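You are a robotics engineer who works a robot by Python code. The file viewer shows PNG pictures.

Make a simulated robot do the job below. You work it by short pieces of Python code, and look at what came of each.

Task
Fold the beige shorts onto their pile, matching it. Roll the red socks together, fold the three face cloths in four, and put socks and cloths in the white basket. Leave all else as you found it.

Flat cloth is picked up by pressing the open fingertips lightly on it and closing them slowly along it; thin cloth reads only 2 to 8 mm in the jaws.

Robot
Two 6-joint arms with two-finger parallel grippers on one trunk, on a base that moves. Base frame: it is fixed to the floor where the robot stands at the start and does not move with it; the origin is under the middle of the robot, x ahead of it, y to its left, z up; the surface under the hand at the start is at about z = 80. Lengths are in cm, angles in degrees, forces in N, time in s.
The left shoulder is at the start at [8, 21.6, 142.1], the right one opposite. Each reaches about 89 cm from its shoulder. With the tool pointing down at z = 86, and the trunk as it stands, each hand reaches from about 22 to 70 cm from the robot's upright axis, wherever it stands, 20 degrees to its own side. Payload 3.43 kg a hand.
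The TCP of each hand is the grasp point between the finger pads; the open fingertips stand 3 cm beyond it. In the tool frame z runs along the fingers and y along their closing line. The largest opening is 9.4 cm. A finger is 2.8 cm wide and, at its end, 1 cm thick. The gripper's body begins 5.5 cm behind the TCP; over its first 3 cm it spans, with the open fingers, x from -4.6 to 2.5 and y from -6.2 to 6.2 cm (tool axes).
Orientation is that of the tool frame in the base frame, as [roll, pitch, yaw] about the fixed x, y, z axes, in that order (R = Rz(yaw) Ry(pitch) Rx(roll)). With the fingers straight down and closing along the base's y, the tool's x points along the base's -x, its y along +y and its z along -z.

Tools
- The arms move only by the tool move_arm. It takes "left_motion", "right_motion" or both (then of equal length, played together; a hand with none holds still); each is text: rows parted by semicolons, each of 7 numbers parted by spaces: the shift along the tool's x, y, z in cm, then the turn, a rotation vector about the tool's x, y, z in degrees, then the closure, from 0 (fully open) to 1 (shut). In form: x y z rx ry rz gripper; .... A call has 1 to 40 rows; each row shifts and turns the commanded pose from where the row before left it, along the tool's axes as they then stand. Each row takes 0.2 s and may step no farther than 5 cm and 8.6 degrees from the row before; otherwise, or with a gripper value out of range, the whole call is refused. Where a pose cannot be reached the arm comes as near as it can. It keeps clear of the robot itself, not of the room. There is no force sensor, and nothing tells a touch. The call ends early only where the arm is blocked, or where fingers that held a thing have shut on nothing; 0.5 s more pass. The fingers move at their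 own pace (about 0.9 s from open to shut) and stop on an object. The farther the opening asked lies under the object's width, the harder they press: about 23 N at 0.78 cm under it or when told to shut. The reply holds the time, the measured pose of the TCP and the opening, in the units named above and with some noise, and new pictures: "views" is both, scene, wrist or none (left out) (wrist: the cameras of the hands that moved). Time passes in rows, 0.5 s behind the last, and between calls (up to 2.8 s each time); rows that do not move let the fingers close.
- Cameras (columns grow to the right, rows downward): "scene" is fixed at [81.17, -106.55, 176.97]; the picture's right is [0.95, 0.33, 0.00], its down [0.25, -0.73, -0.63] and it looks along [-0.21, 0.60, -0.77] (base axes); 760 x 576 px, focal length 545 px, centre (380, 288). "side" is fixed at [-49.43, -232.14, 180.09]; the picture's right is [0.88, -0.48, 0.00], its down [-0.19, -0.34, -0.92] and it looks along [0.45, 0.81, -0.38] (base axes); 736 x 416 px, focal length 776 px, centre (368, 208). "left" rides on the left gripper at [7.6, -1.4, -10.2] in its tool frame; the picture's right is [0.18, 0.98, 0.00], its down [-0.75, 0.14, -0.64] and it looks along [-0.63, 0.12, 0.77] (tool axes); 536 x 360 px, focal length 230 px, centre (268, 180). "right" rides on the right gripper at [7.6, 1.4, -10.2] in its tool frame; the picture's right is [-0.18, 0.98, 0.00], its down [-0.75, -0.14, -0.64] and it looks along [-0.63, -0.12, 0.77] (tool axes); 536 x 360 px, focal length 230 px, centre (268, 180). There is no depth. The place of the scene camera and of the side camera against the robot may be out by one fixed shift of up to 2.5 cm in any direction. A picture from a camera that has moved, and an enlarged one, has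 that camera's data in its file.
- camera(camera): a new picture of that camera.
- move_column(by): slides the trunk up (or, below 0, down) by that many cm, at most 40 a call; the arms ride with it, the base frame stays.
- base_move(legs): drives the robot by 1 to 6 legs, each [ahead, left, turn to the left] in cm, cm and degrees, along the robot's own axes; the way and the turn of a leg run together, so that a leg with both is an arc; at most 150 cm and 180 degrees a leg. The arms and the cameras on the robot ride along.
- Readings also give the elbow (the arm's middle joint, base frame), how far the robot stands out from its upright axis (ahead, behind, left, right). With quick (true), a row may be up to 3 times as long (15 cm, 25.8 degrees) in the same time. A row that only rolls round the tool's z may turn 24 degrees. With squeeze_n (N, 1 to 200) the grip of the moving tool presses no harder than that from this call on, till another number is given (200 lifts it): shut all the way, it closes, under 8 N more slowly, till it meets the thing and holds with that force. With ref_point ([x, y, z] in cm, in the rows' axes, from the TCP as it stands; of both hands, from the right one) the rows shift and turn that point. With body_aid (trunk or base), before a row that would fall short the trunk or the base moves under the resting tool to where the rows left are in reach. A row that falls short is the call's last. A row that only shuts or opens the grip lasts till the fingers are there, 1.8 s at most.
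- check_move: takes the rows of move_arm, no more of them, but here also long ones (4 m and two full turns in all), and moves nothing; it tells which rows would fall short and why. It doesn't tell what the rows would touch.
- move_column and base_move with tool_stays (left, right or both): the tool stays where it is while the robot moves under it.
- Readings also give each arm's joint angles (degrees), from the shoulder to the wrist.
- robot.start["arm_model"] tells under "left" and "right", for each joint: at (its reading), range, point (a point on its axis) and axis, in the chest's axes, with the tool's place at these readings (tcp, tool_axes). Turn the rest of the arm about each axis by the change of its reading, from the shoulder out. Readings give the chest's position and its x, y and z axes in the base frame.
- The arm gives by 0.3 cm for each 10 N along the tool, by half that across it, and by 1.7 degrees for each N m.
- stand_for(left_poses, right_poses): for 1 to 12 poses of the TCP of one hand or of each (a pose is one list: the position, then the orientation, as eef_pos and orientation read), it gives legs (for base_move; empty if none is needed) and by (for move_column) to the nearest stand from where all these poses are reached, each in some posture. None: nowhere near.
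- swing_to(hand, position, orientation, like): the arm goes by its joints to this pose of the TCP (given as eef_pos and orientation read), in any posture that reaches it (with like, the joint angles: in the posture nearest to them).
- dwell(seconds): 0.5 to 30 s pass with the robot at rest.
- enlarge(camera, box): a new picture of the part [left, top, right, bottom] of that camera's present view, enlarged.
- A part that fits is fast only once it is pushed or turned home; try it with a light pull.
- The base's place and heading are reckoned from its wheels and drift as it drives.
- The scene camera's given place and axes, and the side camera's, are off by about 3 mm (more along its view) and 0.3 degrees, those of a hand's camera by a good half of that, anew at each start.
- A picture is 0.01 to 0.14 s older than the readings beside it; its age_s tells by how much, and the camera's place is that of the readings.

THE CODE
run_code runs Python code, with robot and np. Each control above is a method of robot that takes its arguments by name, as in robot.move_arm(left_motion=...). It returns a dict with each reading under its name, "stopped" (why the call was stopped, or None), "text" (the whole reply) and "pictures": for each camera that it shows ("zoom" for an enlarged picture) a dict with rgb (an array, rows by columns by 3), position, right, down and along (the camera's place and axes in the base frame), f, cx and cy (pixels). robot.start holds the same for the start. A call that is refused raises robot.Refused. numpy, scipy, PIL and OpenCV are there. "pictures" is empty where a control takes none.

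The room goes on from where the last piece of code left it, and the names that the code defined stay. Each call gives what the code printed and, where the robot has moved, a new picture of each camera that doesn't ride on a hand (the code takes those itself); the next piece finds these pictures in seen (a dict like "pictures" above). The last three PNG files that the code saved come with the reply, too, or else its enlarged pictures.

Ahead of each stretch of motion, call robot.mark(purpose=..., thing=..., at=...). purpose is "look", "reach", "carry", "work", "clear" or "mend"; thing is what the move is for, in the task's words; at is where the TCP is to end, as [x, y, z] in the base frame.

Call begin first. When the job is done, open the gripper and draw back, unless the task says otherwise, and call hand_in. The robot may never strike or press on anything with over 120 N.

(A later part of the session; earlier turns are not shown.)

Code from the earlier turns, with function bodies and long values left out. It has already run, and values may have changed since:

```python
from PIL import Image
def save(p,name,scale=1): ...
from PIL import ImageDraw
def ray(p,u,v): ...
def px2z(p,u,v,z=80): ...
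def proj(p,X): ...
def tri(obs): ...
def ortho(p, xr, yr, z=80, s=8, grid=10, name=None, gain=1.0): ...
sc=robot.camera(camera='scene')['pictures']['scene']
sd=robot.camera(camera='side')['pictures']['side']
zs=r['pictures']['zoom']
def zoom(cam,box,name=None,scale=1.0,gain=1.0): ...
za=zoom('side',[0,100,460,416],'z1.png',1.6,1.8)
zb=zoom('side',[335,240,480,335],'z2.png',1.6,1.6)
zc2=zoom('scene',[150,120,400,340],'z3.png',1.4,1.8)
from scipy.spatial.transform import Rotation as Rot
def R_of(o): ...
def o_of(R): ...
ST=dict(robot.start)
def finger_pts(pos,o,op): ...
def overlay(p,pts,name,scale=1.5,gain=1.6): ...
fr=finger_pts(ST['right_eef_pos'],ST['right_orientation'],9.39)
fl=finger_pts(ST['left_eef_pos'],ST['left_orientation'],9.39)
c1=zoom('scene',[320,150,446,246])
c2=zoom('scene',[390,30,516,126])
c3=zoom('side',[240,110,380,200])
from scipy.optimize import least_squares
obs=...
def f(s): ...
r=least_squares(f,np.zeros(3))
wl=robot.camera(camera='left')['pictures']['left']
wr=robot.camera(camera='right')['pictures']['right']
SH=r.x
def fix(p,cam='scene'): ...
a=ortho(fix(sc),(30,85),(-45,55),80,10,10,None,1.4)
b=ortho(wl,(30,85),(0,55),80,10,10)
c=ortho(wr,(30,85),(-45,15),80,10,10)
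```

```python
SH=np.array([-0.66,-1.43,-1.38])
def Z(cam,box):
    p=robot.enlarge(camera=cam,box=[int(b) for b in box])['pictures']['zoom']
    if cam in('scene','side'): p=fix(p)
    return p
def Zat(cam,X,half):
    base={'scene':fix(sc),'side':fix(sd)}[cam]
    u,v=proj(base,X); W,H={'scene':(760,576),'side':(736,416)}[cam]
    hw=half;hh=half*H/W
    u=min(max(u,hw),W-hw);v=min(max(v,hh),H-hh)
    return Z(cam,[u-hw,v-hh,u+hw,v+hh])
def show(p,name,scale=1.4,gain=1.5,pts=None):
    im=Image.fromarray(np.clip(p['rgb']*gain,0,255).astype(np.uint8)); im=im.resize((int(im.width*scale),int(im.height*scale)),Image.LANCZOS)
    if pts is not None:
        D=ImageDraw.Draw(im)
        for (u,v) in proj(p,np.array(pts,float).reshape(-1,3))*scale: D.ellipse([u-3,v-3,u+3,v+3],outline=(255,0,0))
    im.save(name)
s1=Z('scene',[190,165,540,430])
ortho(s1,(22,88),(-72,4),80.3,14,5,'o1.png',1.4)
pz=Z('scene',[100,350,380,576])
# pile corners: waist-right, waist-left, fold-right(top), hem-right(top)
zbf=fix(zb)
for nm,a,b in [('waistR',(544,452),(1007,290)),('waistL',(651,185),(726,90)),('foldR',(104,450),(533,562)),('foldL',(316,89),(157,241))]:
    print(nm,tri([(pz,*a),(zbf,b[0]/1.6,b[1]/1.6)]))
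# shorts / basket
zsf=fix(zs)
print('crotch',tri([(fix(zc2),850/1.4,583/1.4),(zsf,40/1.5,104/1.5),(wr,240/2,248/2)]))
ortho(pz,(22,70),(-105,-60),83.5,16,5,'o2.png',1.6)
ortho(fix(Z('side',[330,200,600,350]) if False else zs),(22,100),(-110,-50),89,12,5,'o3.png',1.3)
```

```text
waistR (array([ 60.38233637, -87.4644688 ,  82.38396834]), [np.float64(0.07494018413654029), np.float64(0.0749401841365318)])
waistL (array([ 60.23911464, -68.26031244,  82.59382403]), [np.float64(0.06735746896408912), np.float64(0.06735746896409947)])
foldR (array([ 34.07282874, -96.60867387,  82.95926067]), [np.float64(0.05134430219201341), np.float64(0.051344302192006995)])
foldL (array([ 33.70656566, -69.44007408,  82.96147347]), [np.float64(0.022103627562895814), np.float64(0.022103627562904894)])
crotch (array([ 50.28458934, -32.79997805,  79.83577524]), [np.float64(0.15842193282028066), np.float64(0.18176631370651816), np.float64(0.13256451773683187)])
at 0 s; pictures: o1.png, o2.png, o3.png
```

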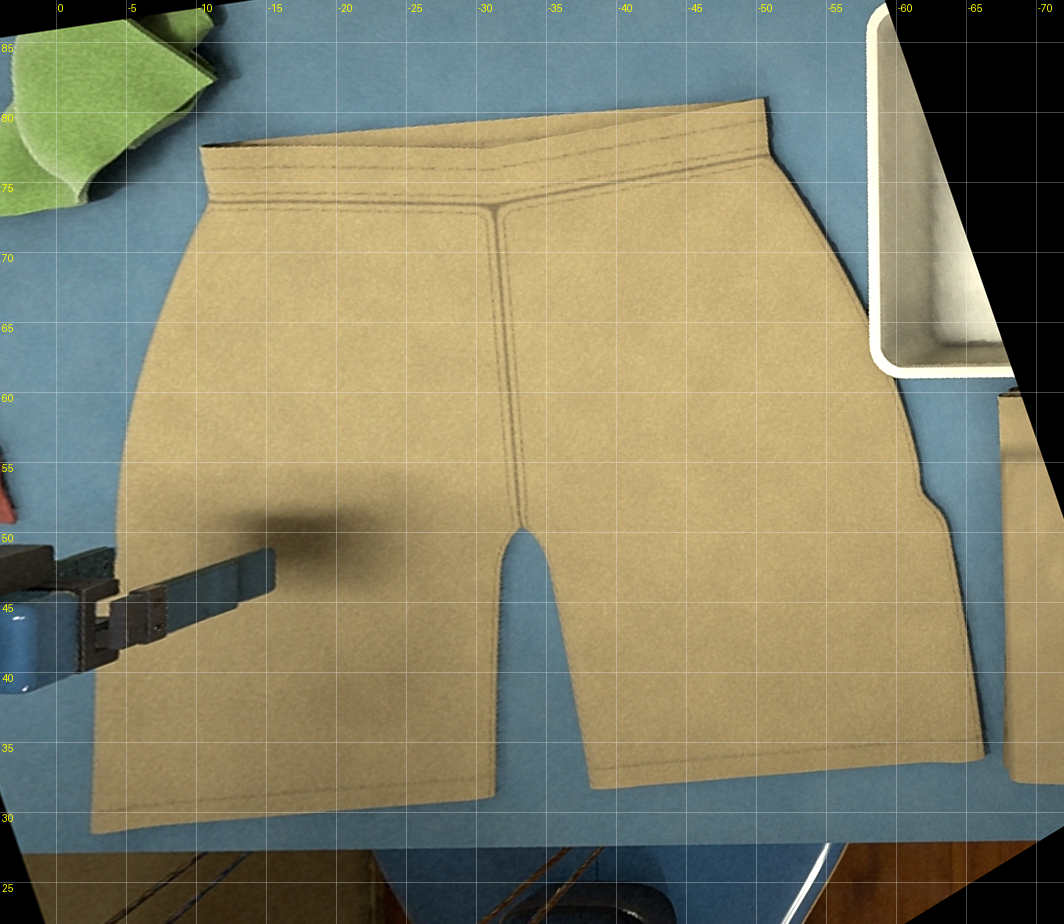

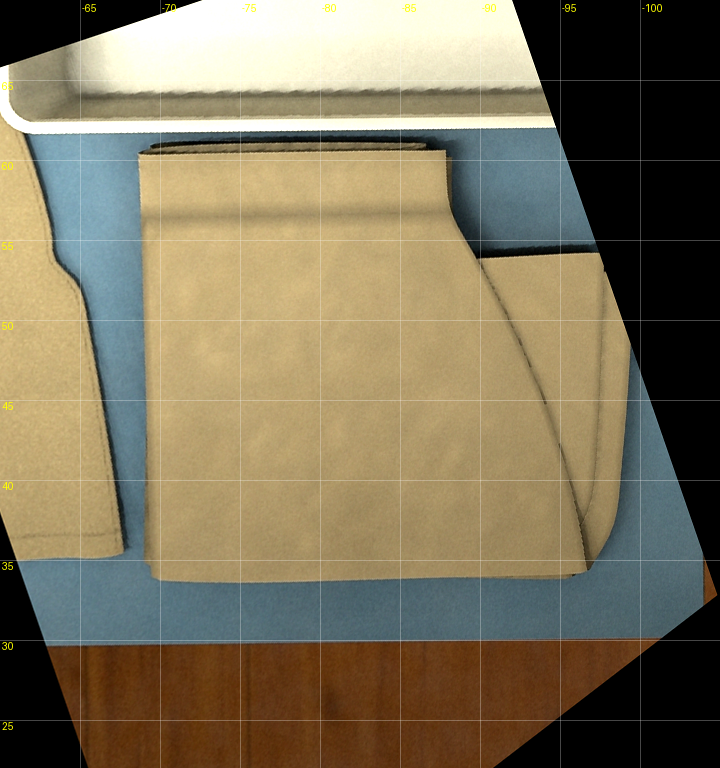

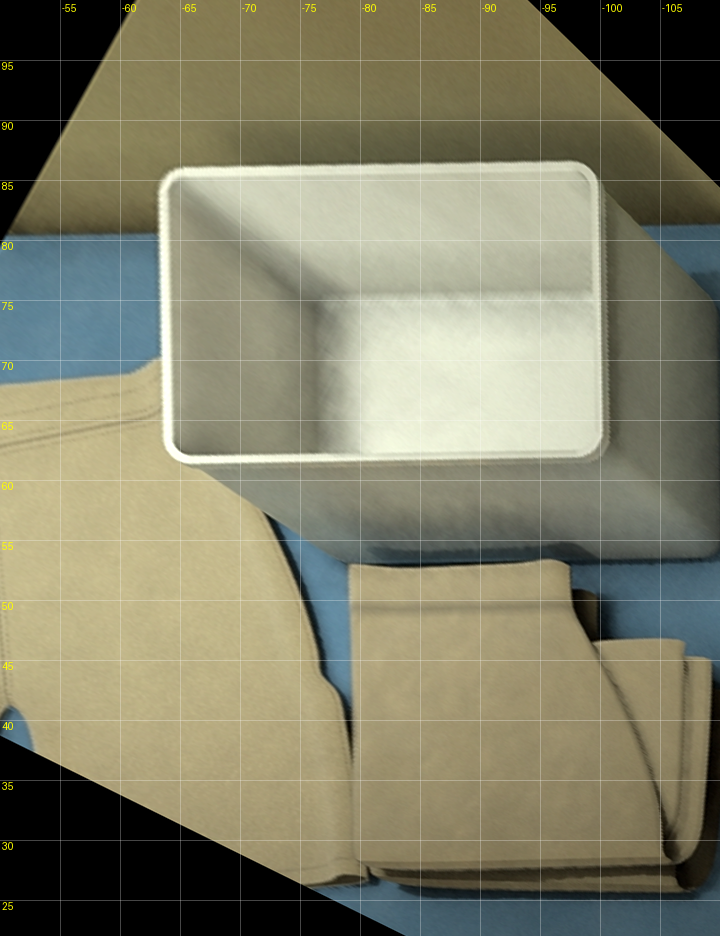

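```python
lib=r'''
AM=robot.start['arm_model']
JI=[0,1,3,4,5,6]
def _rot(ax,a):
    ax=np.asarray(ax,float);ax=ax/np.linalg.norm(ax);K=np.array([[0,-ax[2],ax[1]],[ax[2],0,-ax[0]],[-ax[1],ax[0],0]])
    return np.eye(3)+np.sin(a)*K+(1-np.cos(a))*K@K
def fk(h,q):
    m=AM[h];R=np.eye(3);t=np.zeros(3);pts=[];axs=[]
    for i in range(7):
        p=np.array(m['point'][i]);pts.append(R@p+t);axs.append(R@np.array(m['axis'][i]))
        if i==2: continue
        Ri=_rot(m['axis'][i],np.radians(q[i]-m['at'][i]))
        t=t+R@(p-Ri@p);R=R@Ri
    T=np.array(m['tool_axes']).T; U,_,Vt=np.linalg.svd(T);T=U@Vt
    return R@np.array(m['tcp'])+t,R@T,np.array(pts),np.array(axs)
def ik(h,p,R,q0,it=40):
    q=np.array(q0,float);rg=np.array(AM[h]['range'])
    for k in range(it):
        pp,RR,pts,axs=fk(h,q)
        e=np.r_[p-pp,20*Rot.from_matrix(R@RR.T).as_rotvec()]
        if np.linalg.norm(e)<0.01:break
        J=np.array([np.r_[np.cross(axs[i],pp-pts[i]),20*axs[i]] for i in JI]).T
        dq=np.degrees(J.T@np.linalg.solve(J@J.T+0.3*np.eye(6),e))
        dq*=min(1,20/max(1e-9,np.abs(dq).max()))
        q[JI]+=dq;q=np.clip(q,rg[:,0],rg[:,1])
    pp,RR,pts,axs=fk(h,q)
    return q,np.linalg.norm(p-pp)+20*np.linalg.norm(Rot.from_matrix(R@RR.T).as_rotvec()),pts
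def Rz(a): return _rot([0,0,1],np.radians(a))
def Ry(a): return _rot([0,1,0],np.radians(a))
def Rx(a): return _rot([1,0,0],np.radians(a))
RD=np.diag([-1.,1,-1])
def ori(yaw=0,tilt=0,az=0):
    """fingers down, turned by yaw about z, then leaned by tilt so that the fingers point toward azimuth az"""
    return Rz(az)@Ry(-tilt)@Rz(-az)@Rz(yaw)@RD
def ikw(h,p,R,base,q0):
    # base=(x,y,heading,chest z)
    B=Rz(base[2]);c=np.array([base[0],base[1],base[3]])
    q,e,pts=ik(h,B.T@(np.array(p,float)-c),B.T@R,q0)
    return q,e,pts@B.T+c
def segd(a,b,c,d):
    s=np.linspace(0,1,12)[:,None];P=a+(b-a)*s;Q=c+(d-c)*s
    return np.linalg.norm(P[:,None]-Q[None],axis=2).min()
def caps(h,p,R,pts):
    p=np.array(p,float);sy=-1.4 if h=='left' else 1.4
    return [(pts[1],pts[3],6.5),(pts[3],pts[5],5.2),(pts[5],p-7*R[:,2],4.8),(p-7.5*R[:,2]-4*R[:,1],p-7.5*R[:,2]+4*R[:,1],3),(p-6*R[:,2],p+3*R[:,2],1.8),
            (p+R@np.array([8.5,sy,-11.5]),p+R@np.array([3,0,-14]),2.2)]
def clear(cl,cr):
    return min(segd(a,b,c,d)-r-s for a,b,r in cl for c,d,s in cr)
ST=dict(robot.start)
CMD={}
def upd(r):
    for k,v in r.items():
        if k not in('pictures','text'): ST[k]=v
def meas(h): return np.array(ST[h+'_eef_pos'],float),R_of(ST[h+'_orientation'])
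def sync(h):
    p,R=meas(h);g=CMD[h][2] if h in CMD else 0.
    CMD[h]=(p,R,g)
def base_now():
    c=ST['chest position'];a=ST['chest axes'][0]
    return (c[0],c[1],np.degrees(np.arctan2(a[1],a[0])),c[2])
def G(op): return float(np.clip(1-op/9.4,0,1))
from scipy.spatial.transform import Slerp
from scipy.interpolate import PchipInterpolator
def path(h,wps,start=None,smooth=True):
    """wps: list of (pos,R,grip,nrows); None keeps the former value. Returns poses, one a row."""
    p,R,g=start or CMD[h];P=[np.array(p,float)];Rs=[R];Gs=[g];T=[0]
    for w in wps:
        P.append(P[-1] if w[0] is None else np.array(w[0],float));Rs.append(Rs[-1] if w[1] is None else w[1]);Gs.append(Gs[-1] if w[2] is None else w[2]);T.append(T[-1]+w[3])
    t=np.arange(1,T[-1]+1)
    P=np.array(P)
    pp=PchipInterpolator(T,P)(t) if smooth and len(T)>2 else np.stack([np.interp(t,T,P[:,i]) for i in range(3)],1)
    rr=Slerp(T,Rot.from_matrix(np.array(Rs)))(t).as_matrix();gg=np.interp(t,T,Gs)
    return [(pp[i],rr[i],float(gg[i])) for i in range(len(t))]
def torows(start,poses):
    p,R,g=start;rows=[]
    for P,Q,g in poses:
        d=R.T@(P-p);r=np.degrees(Rot.from_matrix(R.T@Q).as_rotvec())
        rows.append(np.r_[d,r,g]);p,R=P,Q
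    return np.array(rows)
def txt(rows): return '; '.join(' '.join(f'{v:.4f}' for v in r) for r in rows)
def sim(L=None,Rr=None,base=None,q0=None,every=3,starts=None,quiet=False):
    base=base or base_now();q=dict(q0) if q0 else {h:ST[h+'_joint angles'] for h in('left','right')}
    starts=starts or CMD
    n=len(L or Rr);out=[];worst=0;mc=99
    for i in range(n):
        cs={};s=f'{i:2d}'
        for h,Ps in(('left',L),('right',Rr)):
            p,R,g=Ps[i] if Ps else starts[h]
            qo=np.array(q[h]);q[h],e,pts=ikw(h,p,R,base,q[h]);cs[h]=caps(h,p,R,pts);worst=max(worst,e)
            if Ps: s+=f' |{h[0]} p{np.round(p,0).astype(int).tolist()} q{np.round(q[h][JI]).astype(int).tolist()} ez{pts[3][2]:.0f} dq{np.abs(q[h]-qo).max():.0f}'+(f' ERR{e:.1f}' if e>0.3 else '')
        c=clear(cs['left'],cs['right']);mc=min(mc,c)
        if not quiet and(i%every==0 or i==n-1 or 'ERR' in s): print(s,f'clr{c:.0f}')
    for h,Ps in(('left',L),('right',Rr)):
        if Ps:
            rw=torows(starts[h],Ps);print(h,'rows',n,'max step %.1f cm %.1f deg'%(np.linalg.norm(rw[:,:3],axis=1).max(),np.linalg.norm(rw[:,3:6],axis=1).max()),end='; ')
    print('worst ik %.2f, min clearance %.1f'%(worst,mc))
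    return q
def chk(L=None,Rr=None):
    kw={}
    if L: kw['left_motion']=txt(torows(CMD['left'],L))
    if Rr: kw['right_motion']=txt(torows(CMD['right'],Rr))
    print(robot.check_move(**kw)['text'])
def rep(hs=('left','right')):
    for h in hs:
        p,R=meas(h);c=CMD[h]
        print(h,'at',p.round(2),'meas-cmd',(p-c[0]).round(2),'ang %.1f'%np.degrees(np.linalg.norm(Rot.from_matrix(R@c[1].T).as_rotvec())),'open',ST[h+'_opening'],'q',ST[h+'_joint angles'])
    print('t',ST['time'],'base',ST['robot x, y, heading'],'chest',ST['chest position'])
def go(L=None,Rr=None,verbose=True,**kw):
    n=len(L or Rr)
    for i in range(0,n,40):
        k=dict(kw)
        if L: k['left_motion']=txt(torows(CMD['left'],L[i:i+40]))
        if Rr: k['right_motion']=txt(torows(CMD['right'],Rr[i:i+40]))
        r=robot.move_arm(**k);upd(r)
        if L: CMD['left']=L[i:i+40][-1]
        if Rr: CMD['right']=Rr[i:i+40][-1]
        if r['stopped']:
            print('STOPPED',r['stopped']);print(r['text']);rep()
            for h,Ps in(('left',L),('right',Rr)):
                if Ps: sync(h)
            raise RuntimeError('stopped')
    if verbose: rep([h for h,Ps in(('left',L),('right',Rr)) if Ps])
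    return r
def _ride(b0,b1):
    A=Rz(b1[2]-b0[2])
    for h in CMD:
        p,R,g=CMD[h];CMD[h]=(A@(p-np.array([b0[0],b0[1],b0[3]]))+np.array([b1[0],b1[1],b1[3]]),A@R,g)
def bmove(legs,**kw):
    r=robot.base_move(legs=legs,**kw);upd(r)
    if r['stopped']: print('STOPPED',r['text'])
    for h in CMD: sync(h)
    rep();return r
def bto(x,y,hd=0,**kw):
    b=ST['robot x, y, heading'];d=Rz(b[2]).T@np.array([x-b[0],y-b[1],0])
    return bmove([[float(d[0]),float(d[1]),float(hd-b[2])]],**kw)
def col(by,**kw):
    r=robot.move_column(by=by,**kw);upd(r)
    if r['stopped']: print('STOPPED',r['text'])
    for h in CMD: sync(h)
    rep();return r
def cam(c):
    p=robot.camera(camera=c)['pictures'][c]
    return fix(p) if c in('scene','side') else p
def mark(purpose,thing,at): robot.mark(purpose=purpose,thing=thing,at=[round(float(v),1) for v in at])
'''
open('lib.py','w').write(lib);exec(lib)
sync('left');sync('right')
for h in CMD: print(ikw(h,*CMD[h][:2],base_now(),ST[h+'_joint angles'])[:2])
# try stands for the first fold
for name,base,pl,pr in [
 ('startA',(8,-2,0,130),((31,-4,83),ori(0)),((75,-12,83),ori(0,25,0))),
 ('startA2',(5,0,0,130),((31,-4,83),ori(0)),((75,-12,83),ori(0,25,0))),
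 ('startB',(8,-25,0,130),((75,-12,83),ori(0,25,0)),((31,-4,83),ori(0))),
 ('endB',(8,-55,0,130),((78,-50,84),ori(0,25,0)),((35,-65,84),ori(0))),
 ('endA',(8,-60,0,130),((35,-65,84),ori(0)),((78,-50,84),ori(0,25,0))),
 ('endA2',(8,-70,0,130),((35,-65,84),ori(0)),((78,-50,84),ori(0,25,0))),
 ('startB2',(8,-15,-20,130),((75,-12,83),ori(0,25,0)),((31,-4,83),ori(0))),
 ('startA3',(8,-15,20,130),((31,-4,83),ori(0)),((75,-12,83),ori(0,25,0))),
 ('endA3',(8,-65,20,130),((35,-65,84),ori(0)),((78,-50,84),ori(0,25,0))),
 ]:
    print(name);sim([(np.array(pl[0]),pl[1],0)],[(np.array(pr[0]),pr[1],0)],base)
```

```text
(array([ 3.52594858e+00,  1.97177642e+01,  0.00000000e+00,  9.50628515e+01,
       -2.27532218e-03, -1.14794221e+02, -3.52682454e+00]), np.float64(7.136927709807538e-05))
(array([  -5.585268  ,   11.42550102,    0.        ,   93.25996087,
          0.21872478, -104.77673052,    5.84063754]), np.float64(0.00014568713140308002))
startA
 0 |l p[31, -4, 83] q[-57, -10, 124, 0, -115, 57] ez94 dq61 |r p[75, -12, 83] q[-13, 27, 73, -6, -76, 13] ez99 dq29 clr4
left rows 1 max step 39.8 cm 0.0 deg; right rows 1 max step 26.7 cm 25.1 deg; worst ik 0.00, min clearance 4.1
startA2
 0 |l p[31, -4, 83] q[-55, -4, 119, 0, -115, 55] ez94 dq58 |r p[75, -12, 83] q[-10, 32, 66, -4, -73, 11] ez101 dq32 clr2
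left rows 1 max step 39.8 cm 0.0 deg; right rows 1 max step 26.7 cm 25.1 deg; worst ik 0.01, min clearance 2.4
startB
 0 |l p[75, -12, 83] q[-10, 26, 75, -4, -76, 10] ez99 dq38 |r p[31, -4, 83] q[-71, 17, 93, 0, -110, 71] ez96 dq65 clr-9
left rows 1 max step 44.8 cm 25.0 deg; right rows 1 max step 24.8 cm 0.3 deg; worst ik 0.00, min clearance -9.3
endB
 0 |l p[78, -50, 84] q[-17, 35, 62, -8, -73, 18] ez103 dq42 |r p[35, -65, 84] q[-31, -19, 134, 0, -115, 31] ez95 dq40 clr13
left rows 1 max step 79.5 cm 25.0 deg; right rows 1 max step 50.5 cm 0.3 deg; worst ik 0.01, min clearance 13.1
endA
 0 |l p[35, -65, 84] q[-54, -2, 118, 0, -115, 54] ez94 dq58 ERR1.0 |r p[78, -50, 84] q[-31, 53, 28, -14, -60, 36] ez111 dq66 clr-1
left rows 1 max step 92.6 cm 0.0 deg; right rows 1 max step 43.5 cm 25.1 deg; worst ik 1.02, min clearance -1.4
endA2
 0 |l p[35, -65, 84] q[-41, -14, 130, 0, -115, 41] ez94 dq45 ERR0.7 |r p[78, -50, 84] q[-38, 57, 24, -15, -61, 42] ez113 dq70 ERR5.5 clr1
left rows 1 max step 92.6 cm 0.0 deg; right rows 1 max step 43.5 cm 25.1 deg; worst ik 5.49, min clearance 1.1
startB2
 0 |l p[75, -12, 83] q[2, 17, 89, -8, -82, 18] ez97 dq33 |r p[31, -4, 83] q[-76, 10, 102, 0, -112, 56] ez95 dq70 clr-8
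left rows 1 max step 44.8 cm 25.0 deg; right rows 1 max step 24.8 cm 0.3 deg; worst ik 0.01, min clearance -7.5
startA3
 0 |l p[31, -4, 83] q[-48, -13, 127, 0, -114, 28] ez94 dq51 |r p[75, -12, 83] q[-5, 21, 83, -11, -81, 25] ez97 dq23 clr11
left rows 1 max step 39.8 cm 0.0 deg; right rows 1 max step 26.7 cm 25.1 deg; worst ik 0.00, min clearance 10.5
endA3
 0 |l p[35, -65, 84] q[-61, 2, 114, 0, -115, 41] ez94 dq64 ERR0.6 |r p[78, -50, 84] q[-15, 37, 58, -15, -75, 36] ez103 dq35 clr-4
left rows 1 max step 92.6 cm 0.0 deg; right rows 1 max step 43.5 cm 25.1 deg; worst ik 0.64, min clearance -3.8
at 0 s; pictures: none, as the robot has not moved
```

```python
q0={h:ST[h+'_joint angles'] for h in('left','right')}
def ev(base,pl,pr):
    cs=[];E=0;mg=99
    for h,(p,R) in(('left',pl),('right',pr)):
        q,e,pts=ikw(h,p,R,base,q0[h]);cs.append(caps(h,p,R,pts));E=max(E,e)
        rg=np.array(AM[h]['range']);mg=min(mg,np.minimum(q-rg[:,0],rg[:,1]-q)[JI].min())
    return E,clear(*cs),mg
res=[]
for cfg in 'AB':
  for ph,near,far in(('start',(31,-5,83),(75,-13,83)),('end',(35,-64,85),(78,-49,85))):
    res=[]
    for bx in(0,6,12):
      for by in ((-20,-10,0,6,12) if ph=='start' else (-25,-35,-45,-55,-65,-75)):
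        for hd in(-30,-15,0,15):
          for z in(130,138,146):
            a,b=(near,ori(0)),(far,ori(0,35,0))
            E,c,mg=ev((bx,by,hd,z),*((a,b) if cfg=='A' else (b,a)))
            if E<0.2 and mg>3: res.append((round(c,1),round(mg),bx,by,hd,z))
    print(cfg,ph,[tuple(float(x) for x in r) for r in sorted(res,reverse=True)[:10]])
zaf=fix(za)
print('legL bottom',px2z(zaf,455/1.6,480/1.6,20),'table FL',px2z(zaf,400/1.6,135/1.6,80),'table FR',px2z(zaf,833/1.6,533/1.6,80))
ortho(zaf,(-45,60),(-60,70),30,7,10,'o1.png',2)
```

```text
A start [(15.2, 33.0, 12.0, -20.0, 15.0, 146.0), (14.4, 5.0, 12.0, -20.0, 0.0, 130.0), (14.3, 19.0, 12.0, -20.0, 15.0, 138.0), (14.2, 19.0, 12.0, -20.0, 0.0, 138.0), (13.9, 4.0, 12.0, -20.0, 15.0, 130.0), (13.0, 15.0, 0.0, -20.0, 15.0, 138.0), (12.9, 16.0, 6.0, -20.0, 15.0, 138.0), (12.7, 5.0, 6.0, -20.0, 0.0, 130.0), (11.4, 33.0, 12.0, -10.0, 0.0, 146.0), (10.1, 20.0, 12.0, 0.0, -15.0, 146.0)]
A end [(0.4, 13.0, 12.0, -25.0, -30.0, 138.0), (-0.0, 29.0, 12.0, -45.0, 0.0, 146.0), (-0.5, 35.0, 6.0, -45.0, 15.0, 146.0), (-0.6, 27.0, 12.0, -55.0, 15.0, 146.0), (-1.7, 11.0, 12.0, -65.0, 15.0, 138.0), (-2.6, 13.0, 6.0, -25.0, -15.0, 138.0), (-4.2, 24.0, 0.0, -45.0, 15.0, 138.0), (-4.3, 28.0, 12.0, -45.0, 15.0, 146.0), (-4.3, 13.0, 12.0, -45.0, -15.0, 138.0), (-4.4, 16.0, 6.0, -45.0, 0.0, 138.0)]
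B start [(9.2, 30.0, 12.0, 6.0, -30.0, 146.0), (9.1, 27.0, 12.0, 0.0, -15.0, 146.0), (8.7, 17.0, 12.0, 12.0, -30.0, 138.0), (8.4, 15.0, 6.0, 12.0, -30.0, 138.0), (7.9, 5.0, 12.0, 12.0, -15.0, 130.0), (6.9, 15.0, 0.0, 6.0, -30.0, 138.0), (6.7, 24.0, 12.0, -10.0, 0.0, 146.0), (6.6, 18.0, 12.0, 6.0, -15.0, 138.0), (6.0, 29.0, 6.0, 0.0, -30.0, 146.0), (5.9, 16.0, 12.0, 6.0, -30.0, 138.0)]
B end [(22.6, 11.0, 12.0, -25.0, -30.0, 138.0), (21.8, 12.0, 6.0, -25.0, -30.0, 138.0), (20.8, 26.0, 12.0, -35.0, -30.0, 146.0), (20.8, 14.0, 12.0, -35.0, -15.0, 138.0), (20.8, 12.0, 12.0, -35.0, -30.0, 138.0), (20.1, 26.0, 6.0, -35.0, -30.0, 146.0), (20.0, 12.0, 6.0, -35.0, -15.0, 138.0), (19.5, 11.0, 6.0, -35.0, -30.0, 138.0), (18.9, 10.0, 6.0, -45.0, -15.0, 146.0), (18.6, 13.0, 0.0, -35.0, -30.0, 138.0)]
legL bottom [23.9993455  23.04456995 20.        ] table FL [25.93773599 45.73938758 80.        ] table FR [  28.36003692 -104.29153192   80.        ]
at 0 s; pictures: o1.png
```

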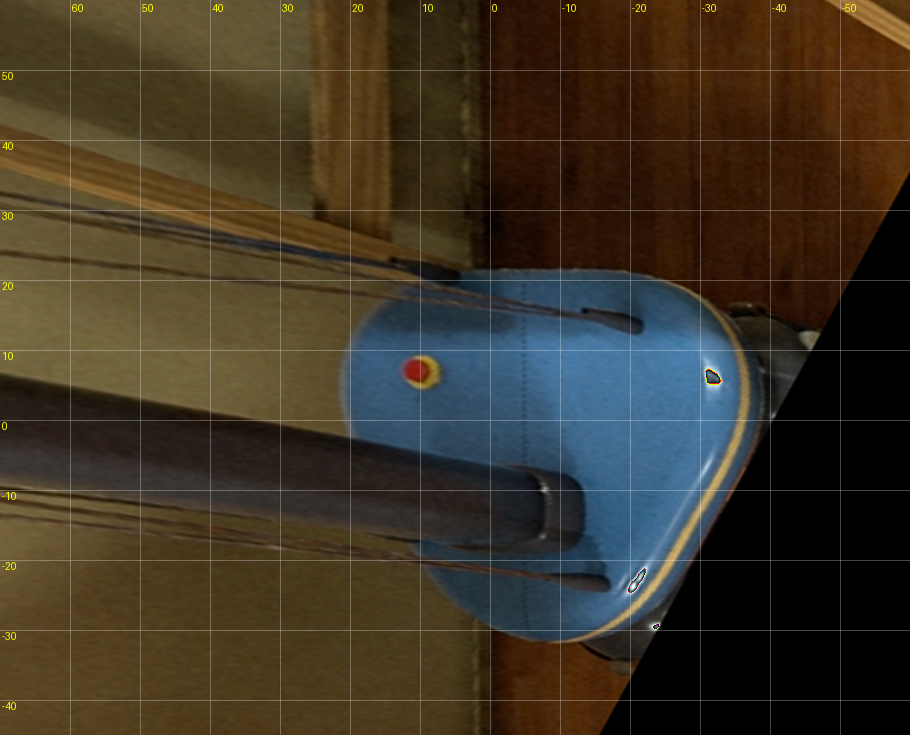

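```python
for tilt in(0,10,20):
  for base in[(12,-10,0,142),(12,-10,0,138),(12,-10,0,134),(13,-16,0,142),(13,-16,0,138),(13,-4,0,142),(13,-4,0,138),(12,-4,-10,142),(12,-4,-10,138),(12,0,-15,138)]:
    a=ev(base,((75.3,-12,83),ori(0,tilt,0)),((31,-4,83),ori(0)))
    b=ev((base[0],-43,0,base[3]),((78,-49,84),ori(0,tilt,0)),((35,-64,84),ori(0)))
    print(tilt,base,np.round(a,1),np.round(b,1))
```

```text
0 (12, -10, 0, 142) [ 3.3 11.5 20. ] [ 6.3 24.4 20. ]
0 (12, -10, 0, 138) [ 1.2 10.1 15.1] [ 4.3 23.3 19.1]
0 (12, -10, 0, 134) [0.  6.5 7.8] [ 2.5 22.4 12. ]
0 (13, -16, 0, 142) [ 0.5 14.  10.5] [ 5.5 24.5 20. ]
0 (13, -16, 0, 138) [ 0.   6.1 15.2] [ 3.5 23.4 18.3]
0 (13, -4, 0, 142) [ 4.7 12.6 20. ] [ 5.5 24.5 20. ]
0 (13, -4, 0, 138) [ 2.7 11.3 16.6] [ 3.5 23.4 18.3]
0 (12, -4, -10, 142) [ 2.1 13.3 20. ] [ 6.3 24.4 20. ]
0 (12, -4, -10, 138) [ 0.  11.9 15.5] [ 4.3 23.3 19.1]
0 (12, 0, -15, 138) [ 0. 13. 16.] [ 4.3 23.3 19.1]
10 (12, -10, 0, 142) [ 1.5 15.7  0. ] [ 3.8 23.3 20. ]
10 (12, -10, 0, 138) [ 0.   5.  15.1] [ 1.7 22.3 19.1]
10 (12, -10, 0, 134) [0.  1.6 7.8] [ 0.  21.1 12. ]
10 (13, -16, 0, 142) [ 0.   5.  22.3] [ 3.  23.5 20. ]
10 (13, -16, 0, 138) [ 0.   1.  15.2] [ 6.  25.5  0. ]
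10 (13, -4, 0, 142) [ 2.4 11.  21.3] [ 3.  23.5 20. ]
10 (13, -4, 0, 138) [ 0.  10.8 16.6] [ 6.  25.5  0. ]
10 (12, -4, -10, 142) [ 0.  10.7 22.7] [ 3.8 23.3 20. ]
10 (12, -4, -10, 138) [ 0.   5.9 15.5] [ 1.7 22.3 19.1]
10 (12, 0, -15, 138) [ 0.   7.5 16. ] [ 1.7 22.3 19.1]
20 (12, -10, 0, 142) [ 0.   4.9 22.2] [ 2.  21.6 22.9]
20 (12, -10, 0, 138) [ 0.   0.7 15.1] [ 0.  20.8 19.1]
20 (12, -10, 0, 134) [ 0.  -1.2  7.8] [ 0.  19.7 12. ]
20 (13, -16, 0, 142) [ 0.   0.3 22.3] [ 8.9 24.7  0. ]
20 (13, -16, 0, 138) [ 0.  -2.9 15.2] [ 0.  20.6 18.3]
20 (13, -4, 0, 142) [ 0.1 11.5 12.6] [ 8.9 24.7  0. ]
20 (13, -4, 0, 138) [ 0.   4.6 16.6] [ 0.  20.6 18.3]
20 (12, -4, -10, 142) [ 0.   5.7 22.7] [ 2.  21.6 22.9]
20 (12, -4, -10, 138) [ 0.   2.9 15.5] [ 0.  20.8 19.1]
20 (12, 0, -15, 138) [ 0.   4.7 16. ] [ 0.  20.8 19.1]
at 0 s; pictures: none, as the robot has not moved
```

```python
lib2=r'''
from scipy.interpolate import CubicHermiteSpline
def path(h,wps,start=None,ease=(0.35,0.35)):
    p,R,g=start or CMD[h];P=[np.array(p,float)];Rs=[R];Gs=[g];T=[0]
    for w in wps:
        P.append(P[-1] if w[0] is None else np.array(w[0],float));Rs.append(Rs[-1] if w[1] is None else w[1]);Gs.append(Gs[-1] if w[2] is None else w[2]);T.append(T[-1]+w[3])
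    t=np.arange(1,T[-1]+1);P=np.array(P)
    d=PchipInterpolator(T,P).derivative()(T)
    d[0]=ease[0]*(P[1]-P[0])/(T[1]-T[0]);d[-1]=ease[1]*(P[-1]-P[-2])/(T[-1]-T[-2])
    pp=CubicHermiteSpline(T,P,d)(t)
    rr=Slerp(T,Rot.from_matrix(np.array(Rs)))(t).as_matrix();gg=np.interp(t,T,Gs)
    return [(pp[i],rr[i],float(gg[i])) for i in range(len(t))]
def low(R,op=0):
    """how far the lowest point of the fingertips lies under the TCP"""
    r=0.3
    return -min((R@np.array([x*(1.4-r),s*(op/2+t),3-r]))[2]-r for x in(-1,1) for s in(-1,1) for t in(r,1-r))
'''
open('lib2.py','w').write(lib2);exec(lib2)
for b in[(13,-13,0,142),(13,-11,0,142),(13,-11,0,140),(13,-12,0,141)]:
    for t in(10,14):
        print(b,t,np.round(ev(b,((75.3,-12.5,83),ori(0,t,0)),((31,-4.5,83),ori(0))),1),np.round(ev(b,((75.3,-15.5,83),ori(0,t,0)),((31,-7.5,83),ori(0))),1))
mark('reach','beige shorts',[63,-30,91])
bto(13,-12,0)
```

```text
(13, -13, 0, 142) 10 [ 0.   7.4 22.1] [ 0.  11.5 16.8]
(13, -13, 0, 142) 14 [ 0.   5.  22.1] [ 0.   7.5 22.3]
(13, -11, 0, 142) 10 [ 0.   9.6 22.2] [ 5.7 17.1  0. ]
(13, -11, 0, 142) 14 [ 0.   6.5 22.2] [ 0.  10.3 19.8]
(13, -11, 0, 140) 10 [ 0.   6.1 18.6] [ 0.   9.2 19.1]
(13, -11, 0, 140) 14 [ 0.   4.  18.6] [ 0.   6.4 19.1]
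(13, -12, 0, 141) 10 [ 0.   6.7 20.3] [ 0.  10.  20.7]
(13, -12, 0, 141) 14 [ 0.   4.4 20.3] [ 0.   6.9 20.7]
left at [67.14 12.26 98.53] meas-cmd [0. 0. 0.] ang 0.0 open 9.39 q [3.5, 19.8, 0.0, 95.0, 0.0, -114.8, -3.5]
right at [ 63.33 -29.47  91.1 ] meas-cmd [0. 0. 0.] ang 0.0 open 9.39 q [-5.6, 11.4, 0.0, 93.4, 0.2, -104.9, 5.9]
t 1.7 base [12.91, -12.06, 0.0] chest [13.25, -12.23, 142.05]
at 2 s; pictures: scene, side
```

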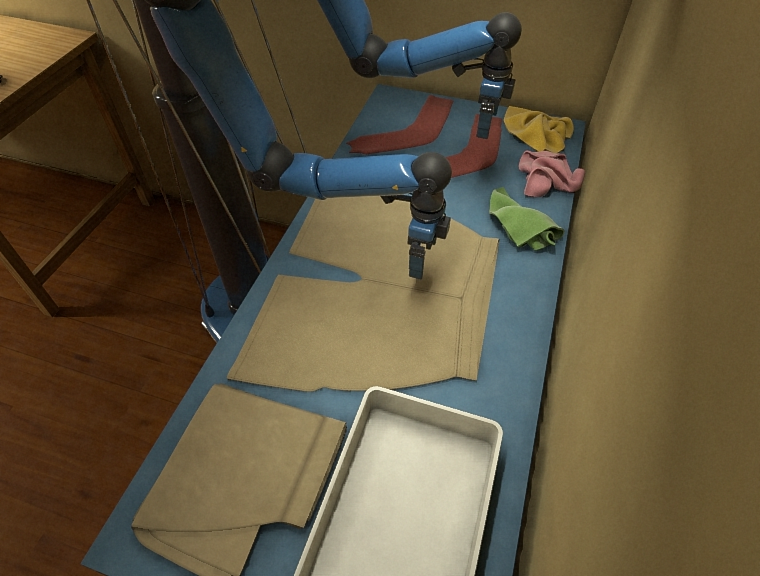

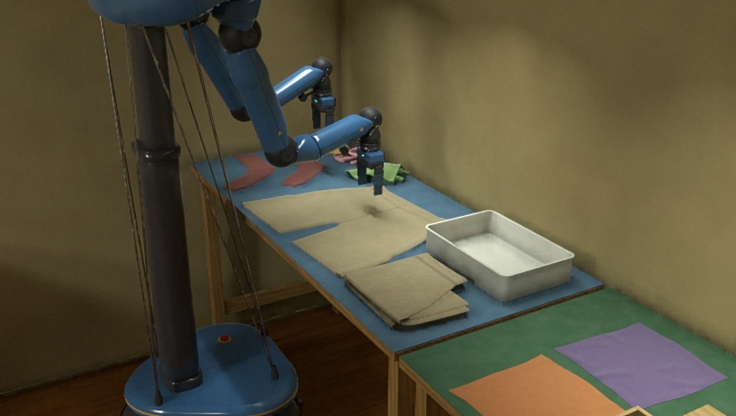

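```python
RL=ori(0,13,0);RR=ori(2)
L=path('left',[((72,-3,95),ori(0,7,0),G(8),6),((74.3,-12.6,86),RL,G(6),7)])
R_=path('right',[((44,-19,90),ori(1),G(8),6),((31,-4.6,86),RR,G(6),7)])
sim(L,R_);chk(L,R_)
```

```text
0 |l p[68, 11, 98] q[2, 19, 95, 0, -113, -2] ez109 dq2 |r p[61, -29, 91] q[-7, 8, 97, 0, -105, 7] ez107 dq3 clr27
 3 |l p[70, 2, 97] q[-9, 22, 88, -1, -105, 8] ez110 dq4 |r p[51, -23, 91] q[-20, -6, 112, 0, -106, 19] ez106 dq6 clr17
 6 |l p[72, -5, 94] q[-16, 25, 78, -2, -95, 16] ez111 dq3 |r p[42, -17, 90] q[-40, -14, 118, 0, -104, 38] ez106 dq7 clr9
 9 |l p[74, -10, 89] q[-21, 28, 64, -4, -83, 21] ez112 dq5 |r p[35, -10, 88] q[-60, -12, 113, 0, -101, 59] ez106 dq6 clr1
12 |l p[74, -13, 86] q[-24, 31, 52, -6, -72, 26] ez113 dq3 |r p[31, -5, 86] q[-71, -8, 106, 0, -98, 69] ez106 dq2 clr1
left rows 13 max step 3.4 cm 1.2 deg; right rows 13 max step 4.5 cm 0.2 deg; worst ik 0.00, min clearance 0.7
right hand would fall short: row 11, 12, 13 (row 11: the arm would meet the robot's body; short by 1.7 cm and 0.0 degrees; no clear posture reaches the last pose from here; it does with the base -7.1 cm ahead and 7.1 to the left; it does with the tool turned by [10.0, 11.0, 0.0] degrees about the base axes; with body_aid the robot looks for a place from which the rows are in reach)
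at 2 s; pictures: scene, side
```

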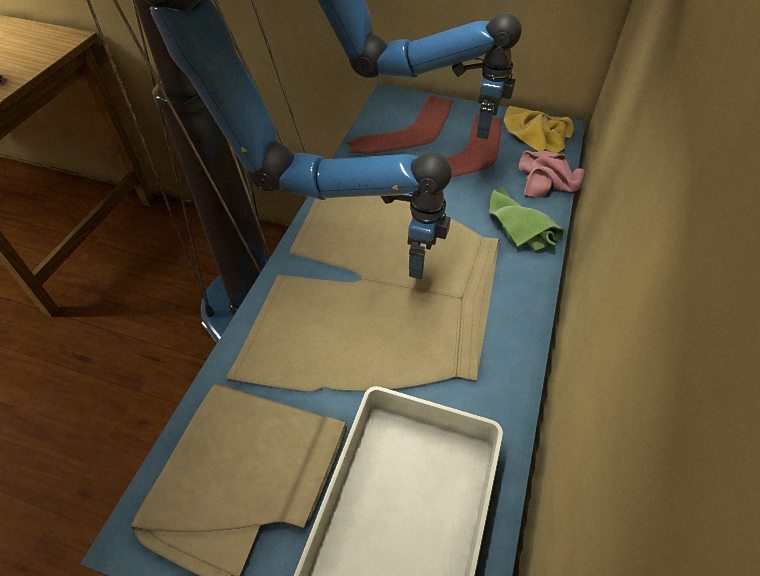

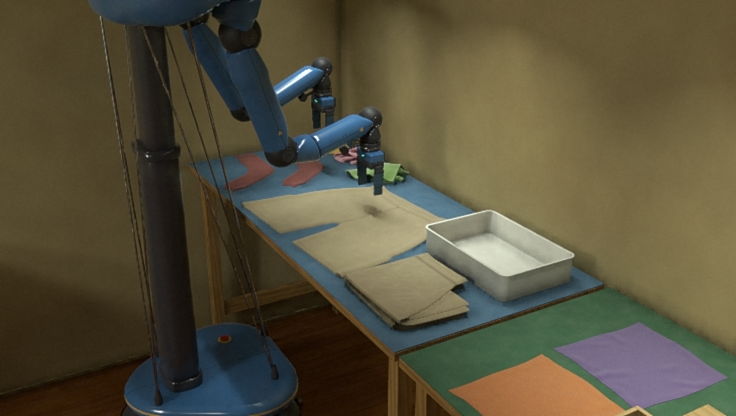

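```python
def ck(L=None,Rr=None):
    kw={}
    if L: kw['left_motion']=txt(torows(CMD['left'],L))
    if Rr: kw['right_motion']=txt(torows(CMD['right'],Rr))
    return robot.check_move(**kw)['text'][:260]
print('right alone',ck(None,R_))
for yaw in(0,20,45,-20,-45):
  for x in(31,33,35):
    R2=path('right',[((44,-19,90),ori(yaw/2),G(8),6),((x,-4.6,86),ori(yaw),G(6),7),((x,-6,83),None,None,2)])
    L2=path('left',[((72,-3,95),ori(0,7,0),G(8),6),((74.3,-12.6,86),RL,G(6),7),((74.3,-14,83),None,None,2)])
    print(yaw,x,'alone:',ck(None,R2)[:110],'| both:',ck(L2,R2)[:110])
```

```text
right alone right hand would fall short: row 11, 12, 13 (row 11: the arm would meet the robot's body; short by 1.7 cm and 0.0 degrees; no clear posture reaches the last pose from here; it does with the base -7.1 cm ahead and 7.1 to the left; it does with the tool turned b
0 31 alone: right hand would fall short: row 11, 12, 13 (row 11: the arm would meet the robot's body; short by 2.8 cm and  | both: right hand would fall short: row 11, 12, 13 (row 11: the arm would meet the robot's body; short by 2.8 cm and 
0 33 alone: right hand would fall short: row 11, 12, 13 (row 11: the arm would meet the robot's body; short by 1.4 cm and  | both: right hand would fall short: row 11, 12, 13 (row 11: the arm would meet the robot's body; short by 1.4 cm and 
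0 35 alone: right hand would fall short: row 11, 12, 13 (row 11: the arm would meet the robot's body; short by 0.7 cm and  | both: right hand would fall short: row 11, 12, 13 (row 11: the arm would meet the robot's body; short by 0.7 cm and 
20 31 alone: right hand would fall short: row 11, 12, 13 (row 11: the arm would meet the robot's body; short by 2.8 cm and  | both: right hand would fall short: row 11, 12, 13 (row 11: the arm would meet the robot's body; short by 2.8 cm and 
20 33 alone: right hand would fall short: row 11, 12, 13 (row 11: the arm would meet the robot's body; short by 1.4 cm and  | both: right hand would fall short: row 11, 12, 13 (row 11: the arm would meet the robot's body; short by 1.4 cm and 
20 35 alone: right hand would fall short: row 11, 12, 13 (row 11: the arm would meet the robot's body; short by 0.7 cm and  | both: right hand would fall short: row 11, 12, 13 (row 11: the arm would meet the robot's body; short by 0.7 cm and 
45 31 alone: right hand would fall short: row 11, 12, 13 (row 11: the arm would meet the robot's body; short by 2.8 cm and  | both: right hand would fall short: row 11, 12, 13 (row 11: the arm would meet the robot's body; short by 2.8 cm and 
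45 33 alone: right hand would fall short: row 11, 12, 13 (row 11: the arm would meet the robot's body; short by 1.4 cm and  | both: right hand would fall short: row 11, 12, 13 (row 11: the arm would meet the robot's body; short by 1.4 cm and 
45 35 alone: right hand would fall short: row 11, 12, 13 (row 11: the arm would meet the robot's body; short by 0.7 cm and  | both: right hand would fall short: row 11, 12, 13 (row 11: the arm would meet the robot's body; short by 0.7 cm and 
-20 31 alone: right hand would fall short: row 11, 12, 13 (row 11: the arm would meet the robot's body; short by 2.8 cm and  | both: right hand would fall short: row 11, 12, 13 (row 11: the arm would meet the robot's body; short by 2.8 cm and 
-20 33 alone: right hand would fall short: row 11, 12, 13 (row 11: the arm would meet the robot's body; short by 1.4 cm and  | both: right hand would fall short: row 11, 12, 13 (row 11: the arm would meet the robot's body; short by 1.4 cm and 
-20 35 alone: right hand would fall short: row 11, 12, 13 (row 11: the arm would meet the robot's body; short by 0.7 cm and  | both: right hand would fall short: row 11, 12, 13 (row 11: the arm would meet the robot's body; short by 0.7 cm and 
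-45 31 alone: right hand would fall short: row 11, 12, 13 (row 11: the arm would meet the robot's body; short by 2.8 cm and  | both: right hand would fall short: row 11, 12, 13 (row 11: the arm would meet the robot's body; short by 2.8 cm and 
-45 33 alone: right hand would fall short: row 11, 12, 13 (row 11: the arm would meet the robot's body; short by 1.4 cm and  | both: right hand would fall short: row 11, 12, 13 (row 11: the arm would meet the robot's body; short by 1.4 cm and 
-45 35 alone: right hand would fall short: row 11, 12, 13 (row 11: the arm would meet the robot's body; short by 0.7 cm and  | both: right hand would fall short: row 11, 12, 13 (row 11: the arm would meet the robot's body; short by 0.7 cm and
at 2 s; pictures: scene, side
```

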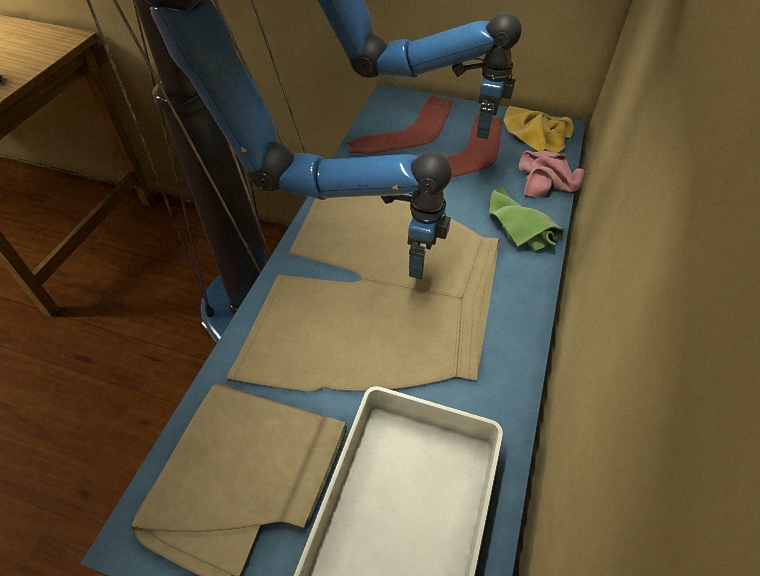

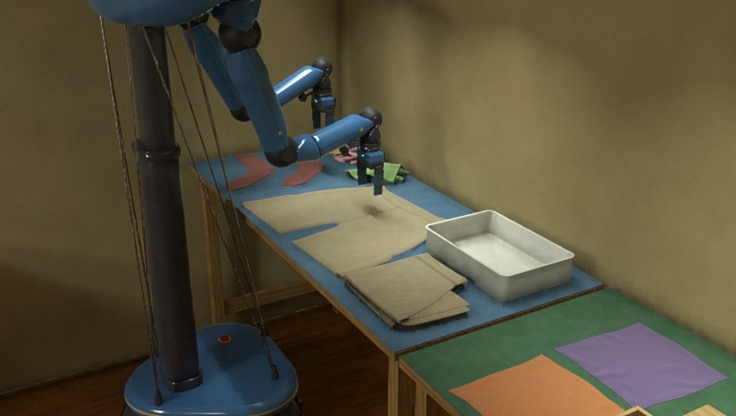

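```python
for (x,t,roll) in[(31.5,15,3),(32,12,3),(32.5,10,3),(33,8,3),(31.5,20,3),(32,15,0),(34,6,3)]:
  for (xl,tl) in[(75.3,10),(74.5,9)]:
    RR=Rx(roll)@ori(2,t,180);RL=ori(0,tl,0)
    R2=path('right',[((44,-19,90),ori(1,t/2,180),G(8),6),((x,-5,86),RR,G(6),7),((x,-5,83),None,None,2),((x,-7.5,83),None,None,2)])
    L2=path('left',[((72,-3,95),ori(0,7,0),G(8),6),((xl,-12.6,86),RL,G(6),7),((xl,-12.6,83),None,None,2),((xl,-15,83),None,None,2)])
    print(x,t,roll,xl,tl,ck(L2,R2)[:130]);sim(L2,R2,quiet=True)
```

```text
31.5 15 3 75.3 10 right hand would fall short: row 13 (row 13: the arm would meet the robot's body; short by 0.8 cm and 1.0 degrees; another posture
left rows 17 max step 3.4 cm 1.2 deg; right rows 17 max step 4.5 cm 1.2 deg; worst ik 0.00, min clearance -0.3
31.5 15 3 74.5 9 right hand would fall short: row 13 (row 13: the arm would meet the robot's body; short by 0.8 cm and 1.0 degrees; another posture
left rows 17 max step 3.4 cm 1.2 deg; right rows 17 max step 4.5 cm 1.2 deg; worst ik 0.00, min clearance -0.5
32 12 3 75.3 10 right hand would fall short: row 12, 13 (row 12: the arm would meet the robot's body; short by 0.7 cm and 0.0 degrees; another pos
left rows 17 max step 3.4 cm 1.2 deg; right rows 17 max step 4.5 cm 1.0 deg; worst ik 0.00, min clearance -0.1
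32 12 3 74.5 9 right hand would fall short: row 12, 13 (row 12: the arm would meet the robot's body; short by 0.7 cm and 0.0 degrees; another pos
left rows 17 max step 3.4 cm 1.2 deg; right rows 17 max step 4.5 cm 1.0 deg; worst ik 0.00, min clearance -0.4
32.5 10 3 75.3 10 right hand would fall short: row 12, 13 (row 12: the arm would meet the robot's body; short by 1.0 cm and 0.0 degrees; another pos
left rows 17 max step 3.4 cm 1.2 deg; right rows 17 max step 4.5 cm 0.9 deg; worst ik 0.00, min clearance -0.1
32.5 10 3 74.5 9 right hand would fall short: row 12, 13 (row 12: the arm would meet the robot's body; short by 1.0 cm and 0.0 degrees; another pos
left rows 17 max step 3.4 cm 1.2 deg; right rows 17 max step 4.5 cm 0.9 deg; worst ik 0.00, min clearance -0.4
33 8 3 75.3 10 right hand would fall short: row 12, 13 (row 12: the arm would meet the robot's body; short by 1.1 cm and 0.0 degrees; another pos
left rows 17 max step 3.4 cm 1.2 deg; right rows 17 max step 4.5 cm 0.7 deg; worst ik 0.00, min clearance -0.1
33 8 3 74.5 9 right hand would fall short: row 12, 13 (row 12: the arm would meet the robot's body; short by 1.1 cm and 0.0 degrees; another pos
left rows 17 max step 3.4 cm 1.2 deg; right rows 17 max step 4.5 cm 0.7 deg; worst ik 0.00, min clearance -0.4
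31.5 20 3 75.3 10 every row is in reach
left rows 17 max step 3.4 cm 1.2 deg; right rows 17 max step 4.5 cm 1.6 deg; worst ik 0.00, min clearance -0.6
31.5 20 3 74.5 9 every row is in reach
left rows 17 max step 3.4 cm 1.2 deg; right rows 17 max step 4.5 cm 1.6 deg; worst ik 0.00, min clearance -0.8
32 15 0 75.3 10 right hand would fall short: row 12 (row 12: the arm would meet the other arm; short by 1.3 cm and 1.0 degrees; another posture of
left rows 17 max step 3.4 cm 1.2 deg; right rows 17 max step 4.5 cm 1.2 deg; worst ik 0.00, min clearance -1.0
32 15 0 74.5 9 left hand would fall short: row 12 (row 12: the arm would meet the other arm; short by 1.0 cm and 0.0 degrees; another posture of 
left rows 17 max step 3.4 cm 1.2 deg; right rows 17 max step 4.5 cm 1.2 deg; worst ik 0.00, min clearance -1.3
34 6 3 75.3 10 right hand would fall short: row 12, 13 (row 12: the arm would meet the robot's body; short by 0.8 cm and 0.0 degrees; another pos
left rows 17 max step 3.4 cm 1.2 deg; right rows 17 max step 4.5 cm 0.6 deg; worst ik 0.00, min clearance -0.2
34 6 3 74.5 9 right hand would fall short: row 12, 13 (row 12: the arm would meet the robot's body; short by 0.8 cm and 0.0 degrees; another pos
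left rows 17 max step 3.4 cm 1.2 deg; right rows 17 max step 4.5 cm 0.6 deg; worst ik 0.00, min clearance -0.5
at 2 s; pictures: scene, side
```

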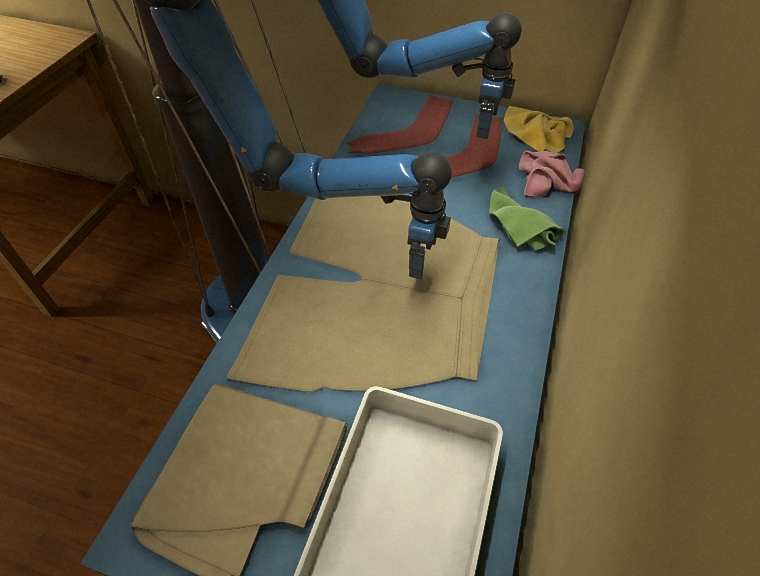

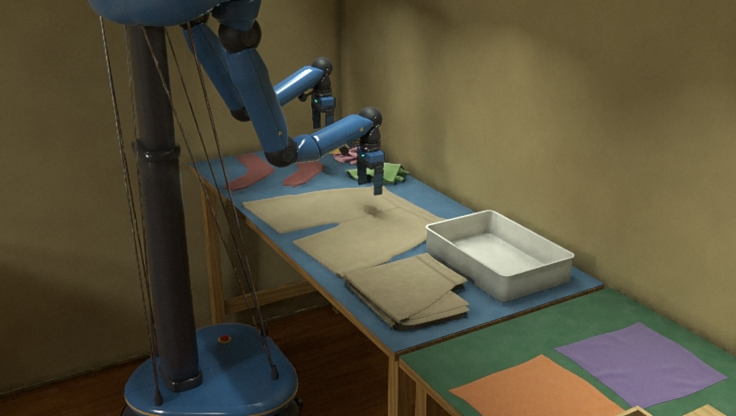

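```python
import re
b=base_now()
for z in(83,88,95):
  out=[]
  for xb in(14,18,22,26,30):
    ys=np.arange(-18,21,2)
    P=[(np.array([b[0]+xb,b[1]-18,z]),ori(0),0)]+[(np.array([b[0]+xb,b[1]+y,z]),ori(0),0) for y in ys[1:]]
    t=ck(None,P);m=re.search(r'\(row (\d+): ([^;]*)',t)
    out.append((xb,int(ys[int(m.group(1))-1]) if m else None,m.group(2)[-14:] if m else ''))
  print(z,out)
```

```text
83 [(14, -14, "e robot's body"), (18, -12, "e robot's body"), (22, 6, "e robot's body"), (26, 12, "e robot's body"), (30, 14, "e robot's body")]
88 [(14, -14, "e robot's body"), (18, -14, "e robot's body"), (22, 6, "e robot's body"), (26, 12, "e robot's body"), (30, 14, "e robot's body")]
95 [(14, -14, "e robot's body"), (18, -14, "e robot's body"), (22, 4, "e robot's body"), (26, 10, "e robot's body"), (30, 14, "e robot's body")]
at 2 s; pictures: scene, side
```

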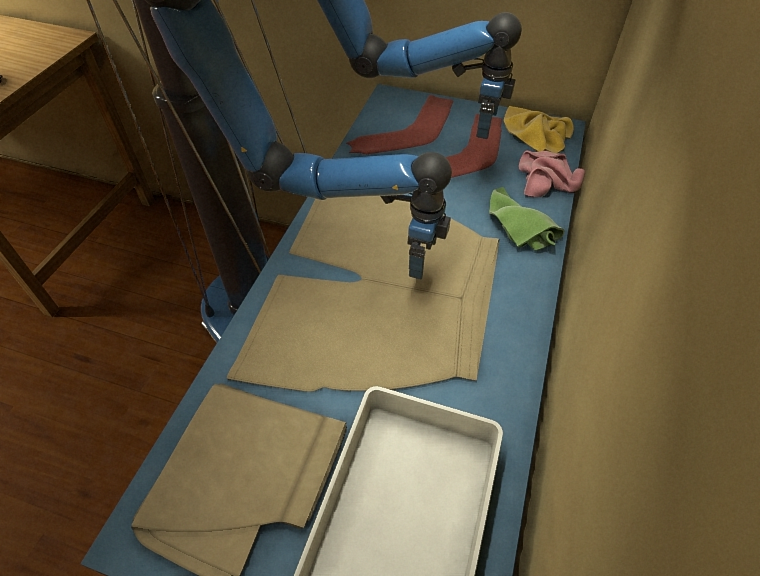

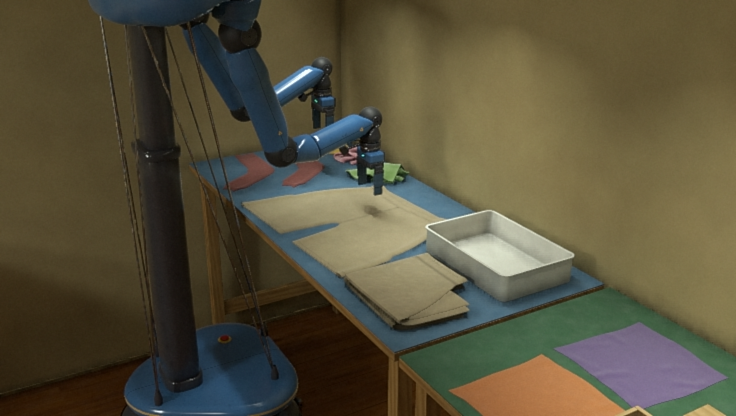

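```python
def bodym(h,base,p,R):
    w=Rz(base[2]).T@(np.array(p)-20.5*R[:,2]-np.array([base[0],base[1],0]))
    y=w[1] if h=='right' else -w[1]
    if y<-16: return 5
    return min(w[0]-21.5,(3+1.5*(w[0]-22)-y)/1.8, (12-y))
res=[]
for bx in(4,7,10,12):
 for by in(-6,-2,2,6):
  for hd in(-10,-20,-30):
   for z in(134,138,142):
    for tf in(10,20):
     for tn in(0,10):
      base=(bx,by,hd,z);Rn=ori(2,tn,180);Rf=ori(0,tf,0)
      m=min(bodym('right',base,(31.5,-4.6,83),Rn),bodym('right',base,(32,-16,95),Rn))
      if m<1: continue
      E,c,mg=ev(base,((75.3,-15,83),Rf),((31.5,-4.6,86),Rn))
      if E<0.2 and mg>8:
        E2,c2,mg2=ev(base,((75.3,-12.6,86),Rf),((31.5,-4.6,86),Rn))
        res.append((round(min(c,c2),1),round(m,1),round(mg),bx,by,hd,z,tf,tn))
for r in sorted(res,reverse=True)[:25]: print([float(x) for x in r])
```

```text
[7.3, 2.4, 10.0, 10.0, 6.0, -30.0, 138.0, 10.0, 0.0]
[6.6, 2.4, 17.0, 10.0, 6.0, -30.0, 142.0, 20.0, 0.0]
[6.5, 3.1, 8.0, 12.0, 6.0, -30.0, 142.0, 10.0, 10.0]
[6.5, 2.3, 11.0, 10.0, 6.0, -20.0, 138.0, 20.0, 0.0]
[5.4, 2.4, 10.0, 10.0, 6.0, -30.0, 138.0, 20.0, 0.0]
[4.8, 3.7, 10.0, 7.0, 6.0, -30.0, 138.0, 20.0, 0.0]
[4.8, 3.1, 8.0, 12.0, 6.0, -30.0, 142.0, 20.0, 10.0]
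[4.5, 4.0, 8.0, 10.0, 6.0, -30.0, 142.0, 20.0, 10.0]
[3.9, 3.2, 10.0, 7.0, 2.0, -20.0, 138.0, 20.0, 0.0]
[3.8, 3.5, 9.0, 10.0, 2.0, -20.0, 142.0, 20.0, 10.0]
[3.7, 2.3, 10.0, 12.0, 2.0, -20.0, 142.0, 20.0, 10.0]
[2.8, 1.7, 11.0, 12.0, -2.0, -10.0, 142.0, 20.0, 10.0]
[2.1, 1.5, 10.0, 4.0, 2.0, -30.0, 138.0, 20.0, 0.0]
[1.8, 1.7, 9.0, 7.0, 2.0, -30.0, 142.0, 20.0, 10.0]
[1.7, 1.7, 10.0, 4.0, -2.0, -20.0, 138.0, 20.0, 0.0]
[1.6, 2.1, 9.0, 7.0, -2.0, -20.0, 142.0, 20.0, 10.0]
at 2 s; pictures: none, as the robot has not moved
```

```python
ca=Z('side',[80,0,380,416]);show(ca,'z1.png',1.8,2.0)
cb=Z('scene',[100,0,400,330]);show(cb,'z2.png',1.6,2.2)
print(ca['rgb'].shape,cb['rgb'].shape)
```

```text
(416, 736, 3) (576, 760, 3)
at 2 s; pictures: z1.png, z2.png
```

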